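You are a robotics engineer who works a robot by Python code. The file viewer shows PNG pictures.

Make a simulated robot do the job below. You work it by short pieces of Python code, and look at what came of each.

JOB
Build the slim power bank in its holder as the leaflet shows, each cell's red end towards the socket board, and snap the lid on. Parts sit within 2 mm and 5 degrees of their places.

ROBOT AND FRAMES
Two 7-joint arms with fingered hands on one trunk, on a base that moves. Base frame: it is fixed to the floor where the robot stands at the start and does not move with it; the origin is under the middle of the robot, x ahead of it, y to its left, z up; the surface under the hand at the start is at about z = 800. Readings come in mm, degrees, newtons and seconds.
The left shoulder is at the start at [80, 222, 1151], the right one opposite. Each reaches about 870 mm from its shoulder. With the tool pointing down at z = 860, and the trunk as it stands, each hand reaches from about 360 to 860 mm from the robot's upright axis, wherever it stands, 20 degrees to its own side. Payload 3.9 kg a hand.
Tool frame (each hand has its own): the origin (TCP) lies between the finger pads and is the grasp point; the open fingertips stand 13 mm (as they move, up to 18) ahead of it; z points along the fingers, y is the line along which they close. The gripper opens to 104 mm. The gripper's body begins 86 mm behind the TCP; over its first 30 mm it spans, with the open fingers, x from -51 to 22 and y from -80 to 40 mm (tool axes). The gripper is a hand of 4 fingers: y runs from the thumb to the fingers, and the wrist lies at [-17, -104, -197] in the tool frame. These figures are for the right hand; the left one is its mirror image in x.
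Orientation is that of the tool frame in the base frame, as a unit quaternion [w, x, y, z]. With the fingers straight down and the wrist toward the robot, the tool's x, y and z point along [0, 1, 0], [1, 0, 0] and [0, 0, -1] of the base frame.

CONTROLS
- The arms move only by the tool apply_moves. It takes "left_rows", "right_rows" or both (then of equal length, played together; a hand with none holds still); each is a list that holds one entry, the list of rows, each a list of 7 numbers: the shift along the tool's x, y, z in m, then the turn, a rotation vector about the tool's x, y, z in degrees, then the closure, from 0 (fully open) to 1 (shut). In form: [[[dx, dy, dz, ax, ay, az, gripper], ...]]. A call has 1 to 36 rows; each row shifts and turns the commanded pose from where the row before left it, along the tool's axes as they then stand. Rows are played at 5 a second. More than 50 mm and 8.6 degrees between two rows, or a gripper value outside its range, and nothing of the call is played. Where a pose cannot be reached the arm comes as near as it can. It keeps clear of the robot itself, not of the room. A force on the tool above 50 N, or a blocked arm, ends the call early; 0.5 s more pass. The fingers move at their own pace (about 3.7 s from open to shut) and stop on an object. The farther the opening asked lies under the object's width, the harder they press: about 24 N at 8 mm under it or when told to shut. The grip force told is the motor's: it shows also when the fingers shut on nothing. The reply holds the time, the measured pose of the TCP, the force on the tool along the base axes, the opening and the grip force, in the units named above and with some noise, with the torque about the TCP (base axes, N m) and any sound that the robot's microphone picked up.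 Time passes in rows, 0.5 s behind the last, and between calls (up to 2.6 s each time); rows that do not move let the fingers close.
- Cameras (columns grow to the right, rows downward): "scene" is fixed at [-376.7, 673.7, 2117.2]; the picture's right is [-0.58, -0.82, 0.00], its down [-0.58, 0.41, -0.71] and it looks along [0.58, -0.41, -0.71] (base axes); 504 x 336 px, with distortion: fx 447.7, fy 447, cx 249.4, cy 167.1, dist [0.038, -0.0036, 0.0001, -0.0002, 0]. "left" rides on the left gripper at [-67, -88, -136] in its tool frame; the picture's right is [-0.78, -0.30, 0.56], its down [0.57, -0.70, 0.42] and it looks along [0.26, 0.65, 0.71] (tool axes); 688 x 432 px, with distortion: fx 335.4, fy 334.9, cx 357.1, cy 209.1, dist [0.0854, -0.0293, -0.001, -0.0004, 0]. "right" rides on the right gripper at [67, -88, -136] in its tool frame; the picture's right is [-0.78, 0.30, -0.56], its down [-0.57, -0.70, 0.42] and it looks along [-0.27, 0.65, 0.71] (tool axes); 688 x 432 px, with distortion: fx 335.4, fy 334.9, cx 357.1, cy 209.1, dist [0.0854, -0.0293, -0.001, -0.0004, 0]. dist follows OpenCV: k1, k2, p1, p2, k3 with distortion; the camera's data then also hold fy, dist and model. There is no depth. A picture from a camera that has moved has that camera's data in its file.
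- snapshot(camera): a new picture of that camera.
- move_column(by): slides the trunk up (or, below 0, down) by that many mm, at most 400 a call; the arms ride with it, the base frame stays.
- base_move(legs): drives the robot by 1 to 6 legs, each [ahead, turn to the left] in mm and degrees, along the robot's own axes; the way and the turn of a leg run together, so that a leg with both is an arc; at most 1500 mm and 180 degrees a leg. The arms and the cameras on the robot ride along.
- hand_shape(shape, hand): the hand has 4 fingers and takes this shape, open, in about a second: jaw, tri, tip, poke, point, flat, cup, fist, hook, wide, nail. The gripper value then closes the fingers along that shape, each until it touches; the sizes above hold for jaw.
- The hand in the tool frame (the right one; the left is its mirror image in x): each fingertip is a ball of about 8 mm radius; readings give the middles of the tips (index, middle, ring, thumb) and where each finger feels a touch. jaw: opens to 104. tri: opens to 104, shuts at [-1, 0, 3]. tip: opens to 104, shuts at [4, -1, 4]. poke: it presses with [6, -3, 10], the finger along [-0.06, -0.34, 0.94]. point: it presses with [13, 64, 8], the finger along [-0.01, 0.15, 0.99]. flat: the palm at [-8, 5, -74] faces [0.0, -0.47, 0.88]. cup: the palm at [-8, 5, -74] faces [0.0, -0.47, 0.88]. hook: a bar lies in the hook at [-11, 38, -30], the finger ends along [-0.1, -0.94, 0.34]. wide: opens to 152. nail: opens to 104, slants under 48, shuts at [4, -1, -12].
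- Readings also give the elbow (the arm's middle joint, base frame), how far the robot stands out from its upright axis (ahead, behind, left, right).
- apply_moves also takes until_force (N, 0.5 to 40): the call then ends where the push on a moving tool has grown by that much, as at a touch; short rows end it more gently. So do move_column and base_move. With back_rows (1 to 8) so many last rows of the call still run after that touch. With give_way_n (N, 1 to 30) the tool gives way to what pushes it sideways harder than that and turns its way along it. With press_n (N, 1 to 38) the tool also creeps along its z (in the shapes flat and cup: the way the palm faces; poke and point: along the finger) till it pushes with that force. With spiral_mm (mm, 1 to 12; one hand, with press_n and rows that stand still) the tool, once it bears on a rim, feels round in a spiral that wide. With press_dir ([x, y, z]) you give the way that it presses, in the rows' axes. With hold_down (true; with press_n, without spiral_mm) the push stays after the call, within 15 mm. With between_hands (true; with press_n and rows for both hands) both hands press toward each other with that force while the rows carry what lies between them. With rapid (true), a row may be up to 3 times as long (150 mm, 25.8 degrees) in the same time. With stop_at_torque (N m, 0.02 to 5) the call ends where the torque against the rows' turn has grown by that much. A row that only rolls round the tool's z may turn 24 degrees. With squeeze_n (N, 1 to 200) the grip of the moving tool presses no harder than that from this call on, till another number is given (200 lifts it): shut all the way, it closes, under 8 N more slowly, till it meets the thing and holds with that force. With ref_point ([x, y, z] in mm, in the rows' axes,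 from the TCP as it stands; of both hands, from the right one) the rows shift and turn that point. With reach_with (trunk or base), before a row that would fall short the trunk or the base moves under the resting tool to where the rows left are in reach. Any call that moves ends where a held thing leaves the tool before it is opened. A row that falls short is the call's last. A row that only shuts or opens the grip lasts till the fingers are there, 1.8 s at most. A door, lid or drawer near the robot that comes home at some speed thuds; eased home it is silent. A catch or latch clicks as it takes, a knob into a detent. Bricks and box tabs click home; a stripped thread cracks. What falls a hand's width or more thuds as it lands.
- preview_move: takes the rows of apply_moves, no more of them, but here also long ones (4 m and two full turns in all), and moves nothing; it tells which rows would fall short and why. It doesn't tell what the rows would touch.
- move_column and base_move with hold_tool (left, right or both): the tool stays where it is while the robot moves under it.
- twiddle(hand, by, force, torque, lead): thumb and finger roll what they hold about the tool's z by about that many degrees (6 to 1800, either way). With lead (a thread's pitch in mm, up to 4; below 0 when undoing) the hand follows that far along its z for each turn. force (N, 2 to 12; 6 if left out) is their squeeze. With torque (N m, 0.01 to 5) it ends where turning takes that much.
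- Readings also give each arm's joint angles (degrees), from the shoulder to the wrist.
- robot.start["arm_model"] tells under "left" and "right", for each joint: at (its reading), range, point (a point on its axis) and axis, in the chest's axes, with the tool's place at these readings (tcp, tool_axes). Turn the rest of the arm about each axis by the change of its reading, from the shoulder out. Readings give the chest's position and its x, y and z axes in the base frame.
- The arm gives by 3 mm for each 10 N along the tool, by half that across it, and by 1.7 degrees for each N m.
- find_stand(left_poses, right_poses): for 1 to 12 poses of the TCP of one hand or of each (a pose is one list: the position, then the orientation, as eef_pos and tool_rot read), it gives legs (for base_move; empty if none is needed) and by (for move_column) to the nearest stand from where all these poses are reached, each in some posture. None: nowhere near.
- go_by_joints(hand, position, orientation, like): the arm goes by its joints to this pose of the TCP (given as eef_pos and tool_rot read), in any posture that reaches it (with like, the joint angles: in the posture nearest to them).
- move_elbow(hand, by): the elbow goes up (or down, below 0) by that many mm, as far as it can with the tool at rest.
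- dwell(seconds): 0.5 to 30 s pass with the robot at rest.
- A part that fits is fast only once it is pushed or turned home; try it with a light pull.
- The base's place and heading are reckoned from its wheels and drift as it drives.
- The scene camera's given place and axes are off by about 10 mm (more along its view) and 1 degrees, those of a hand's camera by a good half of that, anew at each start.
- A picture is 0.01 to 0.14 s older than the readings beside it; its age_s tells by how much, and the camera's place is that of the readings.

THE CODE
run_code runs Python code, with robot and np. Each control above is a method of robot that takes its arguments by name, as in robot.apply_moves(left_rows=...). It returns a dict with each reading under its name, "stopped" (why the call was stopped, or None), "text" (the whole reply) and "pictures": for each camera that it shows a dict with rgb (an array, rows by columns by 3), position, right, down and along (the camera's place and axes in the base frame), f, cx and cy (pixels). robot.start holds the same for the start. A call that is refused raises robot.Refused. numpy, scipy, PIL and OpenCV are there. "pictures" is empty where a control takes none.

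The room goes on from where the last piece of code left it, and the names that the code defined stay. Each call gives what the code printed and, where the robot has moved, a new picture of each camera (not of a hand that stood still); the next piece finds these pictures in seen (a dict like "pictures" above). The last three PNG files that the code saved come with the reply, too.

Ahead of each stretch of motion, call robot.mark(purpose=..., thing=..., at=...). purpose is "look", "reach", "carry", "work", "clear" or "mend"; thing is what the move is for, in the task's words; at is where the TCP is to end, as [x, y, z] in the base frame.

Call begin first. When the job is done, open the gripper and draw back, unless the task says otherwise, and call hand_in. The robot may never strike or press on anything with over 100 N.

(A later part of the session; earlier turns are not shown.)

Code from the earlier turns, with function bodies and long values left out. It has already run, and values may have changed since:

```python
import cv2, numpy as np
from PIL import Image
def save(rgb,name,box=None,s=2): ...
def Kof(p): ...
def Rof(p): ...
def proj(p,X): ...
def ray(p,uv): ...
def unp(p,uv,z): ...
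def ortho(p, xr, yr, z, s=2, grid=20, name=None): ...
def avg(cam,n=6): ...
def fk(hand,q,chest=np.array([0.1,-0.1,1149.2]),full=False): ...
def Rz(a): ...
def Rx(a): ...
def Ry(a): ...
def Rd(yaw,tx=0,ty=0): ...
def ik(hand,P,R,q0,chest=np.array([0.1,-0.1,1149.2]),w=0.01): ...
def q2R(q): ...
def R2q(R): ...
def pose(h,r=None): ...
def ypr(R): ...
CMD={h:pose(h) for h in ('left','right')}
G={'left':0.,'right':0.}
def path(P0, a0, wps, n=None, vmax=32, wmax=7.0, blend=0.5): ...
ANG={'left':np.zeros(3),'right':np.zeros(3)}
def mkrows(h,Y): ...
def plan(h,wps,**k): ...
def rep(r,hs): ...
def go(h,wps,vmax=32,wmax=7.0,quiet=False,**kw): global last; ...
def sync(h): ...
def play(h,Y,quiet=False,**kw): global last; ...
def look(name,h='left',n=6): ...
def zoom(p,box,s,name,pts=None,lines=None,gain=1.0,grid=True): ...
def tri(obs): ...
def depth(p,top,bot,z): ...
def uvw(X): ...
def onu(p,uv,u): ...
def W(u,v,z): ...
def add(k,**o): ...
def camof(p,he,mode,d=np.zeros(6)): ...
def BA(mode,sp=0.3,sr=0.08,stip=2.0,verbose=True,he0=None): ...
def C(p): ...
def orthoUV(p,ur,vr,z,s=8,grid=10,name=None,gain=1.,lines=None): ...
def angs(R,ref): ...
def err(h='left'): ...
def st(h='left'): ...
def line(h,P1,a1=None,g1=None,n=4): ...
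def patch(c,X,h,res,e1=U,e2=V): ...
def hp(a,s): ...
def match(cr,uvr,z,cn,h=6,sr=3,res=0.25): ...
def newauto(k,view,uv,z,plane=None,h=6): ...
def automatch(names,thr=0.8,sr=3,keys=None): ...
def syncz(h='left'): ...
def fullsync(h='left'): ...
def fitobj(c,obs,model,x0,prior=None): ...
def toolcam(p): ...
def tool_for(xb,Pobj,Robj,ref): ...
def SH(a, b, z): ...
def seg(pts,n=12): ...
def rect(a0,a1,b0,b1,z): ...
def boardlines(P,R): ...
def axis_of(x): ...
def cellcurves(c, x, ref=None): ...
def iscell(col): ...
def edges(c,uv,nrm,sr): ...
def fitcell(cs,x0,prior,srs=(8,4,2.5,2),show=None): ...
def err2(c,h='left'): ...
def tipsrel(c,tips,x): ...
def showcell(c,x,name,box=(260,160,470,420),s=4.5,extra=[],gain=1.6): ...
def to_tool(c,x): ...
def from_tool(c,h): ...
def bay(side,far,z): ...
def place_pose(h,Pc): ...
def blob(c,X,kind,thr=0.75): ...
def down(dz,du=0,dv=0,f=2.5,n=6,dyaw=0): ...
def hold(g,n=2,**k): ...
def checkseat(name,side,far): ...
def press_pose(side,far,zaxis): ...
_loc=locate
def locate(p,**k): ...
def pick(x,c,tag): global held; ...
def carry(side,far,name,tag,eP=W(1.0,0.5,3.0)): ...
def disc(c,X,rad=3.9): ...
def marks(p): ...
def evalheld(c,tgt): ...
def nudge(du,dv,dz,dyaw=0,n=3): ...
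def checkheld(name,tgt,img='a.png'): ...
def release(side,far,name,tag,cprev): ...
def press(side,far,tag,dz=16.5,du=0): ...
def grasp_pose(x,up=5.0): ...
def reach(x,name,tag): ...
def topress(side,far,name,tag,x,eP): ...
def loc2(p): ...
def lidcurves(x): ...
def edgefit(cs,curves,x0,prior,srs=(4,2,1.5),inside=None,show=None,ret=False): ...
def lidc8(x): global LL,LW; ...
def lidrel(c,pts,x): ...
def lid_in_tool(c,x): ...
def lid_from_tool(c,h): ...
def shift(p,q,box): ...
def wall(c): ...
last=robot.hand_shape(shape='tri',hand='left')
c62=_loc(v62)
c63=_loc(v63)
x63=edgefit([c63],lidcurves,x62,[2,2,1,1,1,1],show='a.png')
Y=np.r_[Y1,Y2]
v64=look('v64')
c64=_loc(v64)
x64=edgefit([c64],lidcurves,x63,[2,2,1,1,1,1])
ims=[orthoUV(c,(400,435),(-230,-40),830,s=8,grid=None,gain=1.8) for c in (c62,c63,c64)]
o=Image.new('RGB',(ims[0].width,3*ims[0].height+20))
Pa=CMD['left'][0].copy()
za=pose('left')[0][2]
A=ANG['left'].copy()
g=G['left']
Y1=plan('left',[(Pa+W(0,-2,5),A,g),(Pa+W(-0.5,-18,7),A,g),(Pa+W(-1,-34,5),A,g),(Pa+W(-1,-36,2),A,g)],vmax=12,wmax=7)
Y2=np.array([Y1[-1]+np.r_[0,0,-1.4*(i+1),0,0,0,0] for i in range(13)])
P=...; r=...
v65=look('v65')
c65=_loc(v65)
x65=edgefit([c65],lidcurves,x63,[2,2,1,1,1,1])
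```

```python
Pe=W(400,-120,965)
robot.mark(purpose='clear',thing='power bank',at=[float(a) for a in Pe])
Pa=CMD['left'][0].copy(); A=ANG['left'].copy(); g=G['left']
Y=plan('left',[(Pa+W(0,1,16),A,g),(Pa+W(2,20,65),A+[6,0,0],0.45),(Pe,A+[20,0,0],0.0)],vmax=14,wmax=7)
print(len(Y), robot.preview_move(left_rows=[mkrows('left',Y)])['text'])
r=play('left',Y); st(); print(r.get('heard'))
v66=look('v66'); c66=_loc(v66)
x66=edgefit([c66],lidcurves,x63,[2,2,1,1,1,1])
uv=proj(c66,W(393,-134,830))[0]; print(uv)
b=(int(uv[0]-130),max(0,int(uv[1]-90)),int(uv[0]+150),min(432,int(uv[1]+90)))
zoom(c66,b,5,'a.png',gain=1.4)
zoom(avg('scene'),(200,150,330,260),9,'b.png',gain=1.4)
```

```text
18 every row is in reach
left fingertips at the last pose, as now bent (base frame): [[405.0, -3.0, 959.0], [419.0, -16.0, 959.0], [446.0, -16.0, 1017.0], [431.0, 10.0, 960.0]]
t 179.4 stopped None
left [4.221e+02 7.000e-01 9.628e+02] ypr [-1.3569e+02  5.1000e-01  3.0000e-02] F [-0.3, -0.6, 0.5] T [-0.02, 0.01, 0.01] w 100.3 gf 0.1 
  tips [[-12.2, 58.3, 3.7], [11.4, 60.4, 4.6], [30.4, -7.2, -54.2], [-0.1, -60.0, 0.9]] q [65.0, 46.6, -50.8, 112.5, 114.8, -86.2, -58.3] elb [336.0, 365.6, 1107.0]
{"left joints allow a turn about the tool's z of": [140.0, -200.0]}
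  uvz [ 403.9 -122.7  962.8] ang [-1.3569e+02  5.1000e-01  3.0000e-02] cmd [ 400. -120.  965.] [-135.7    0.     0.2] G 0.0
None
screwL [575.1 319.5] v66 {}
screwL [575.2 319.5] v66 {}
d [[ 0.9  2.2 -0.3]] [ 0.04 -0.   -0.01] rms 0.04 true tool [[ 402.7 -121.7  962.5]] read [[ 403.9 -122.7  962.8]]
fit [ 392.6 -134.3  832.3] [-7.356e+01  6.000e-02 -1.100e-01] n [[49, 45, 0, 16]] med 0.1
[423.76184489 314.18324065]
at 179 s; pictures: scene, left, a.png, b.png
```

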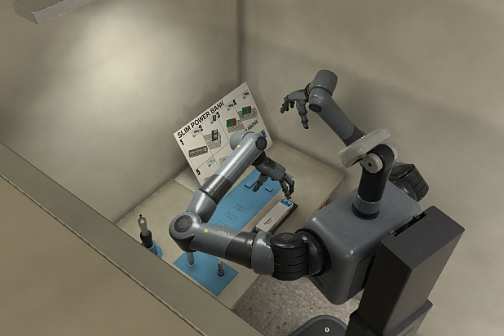

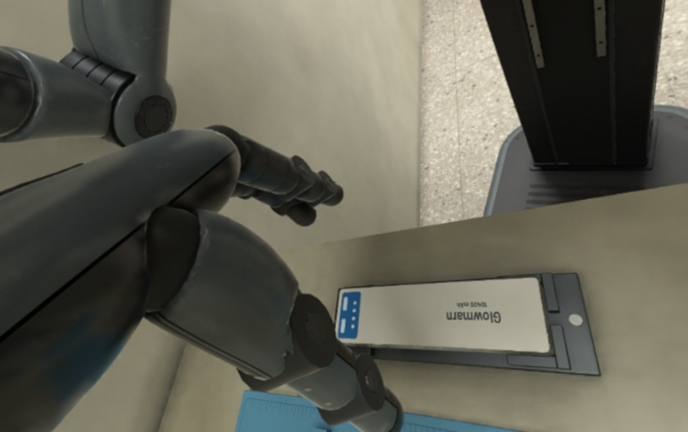

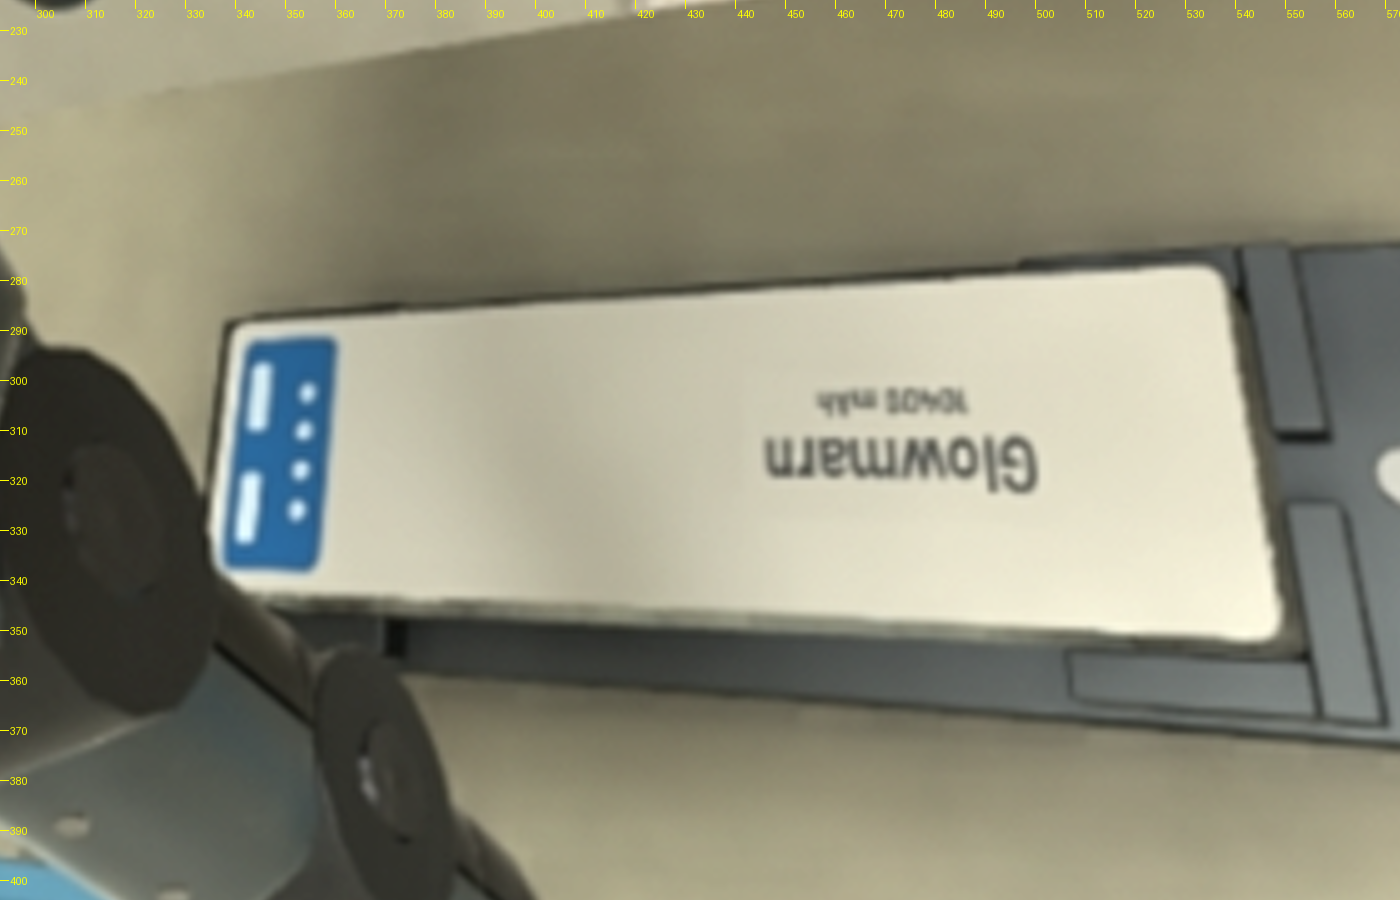

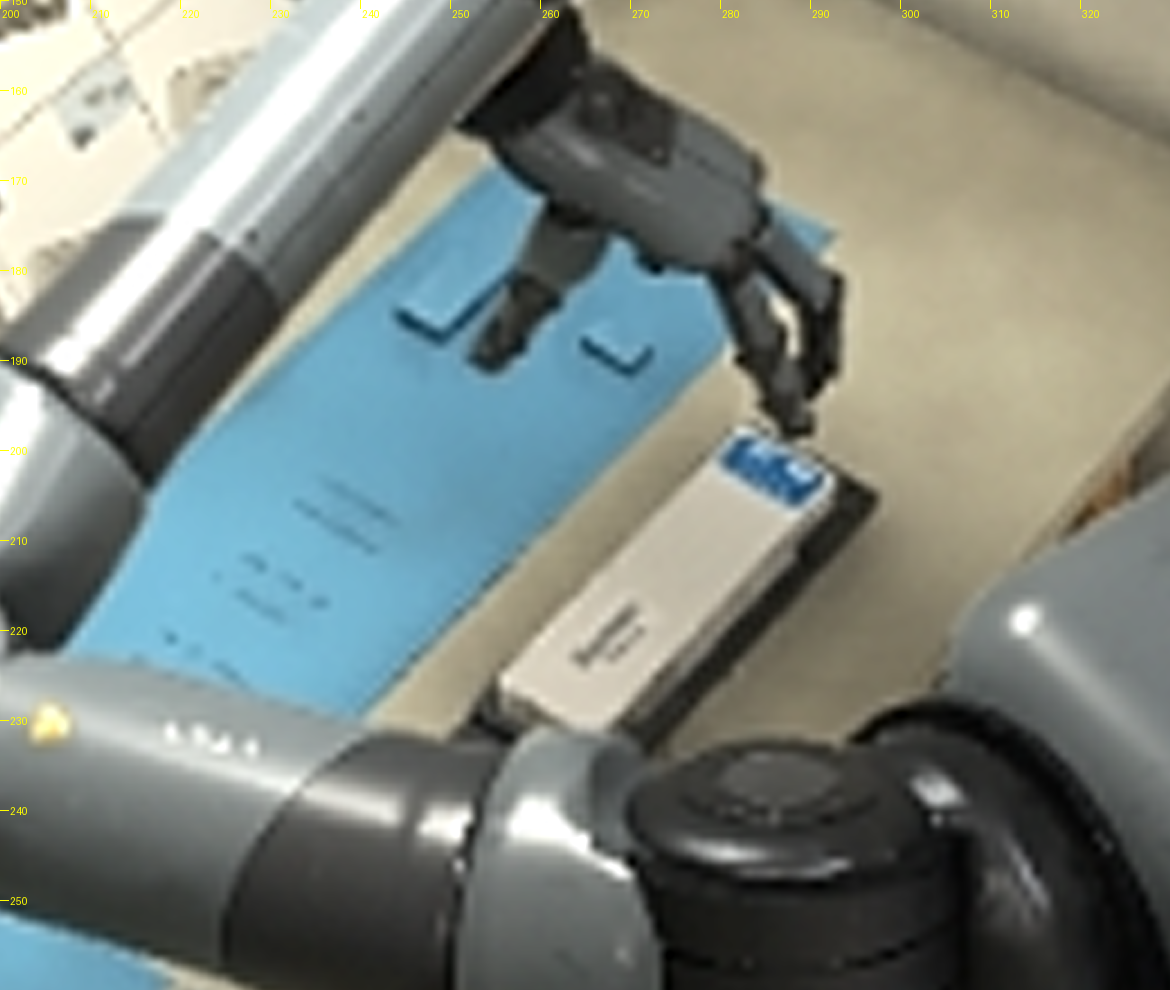

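Request:
hand_in()

```text
Handed in.
```

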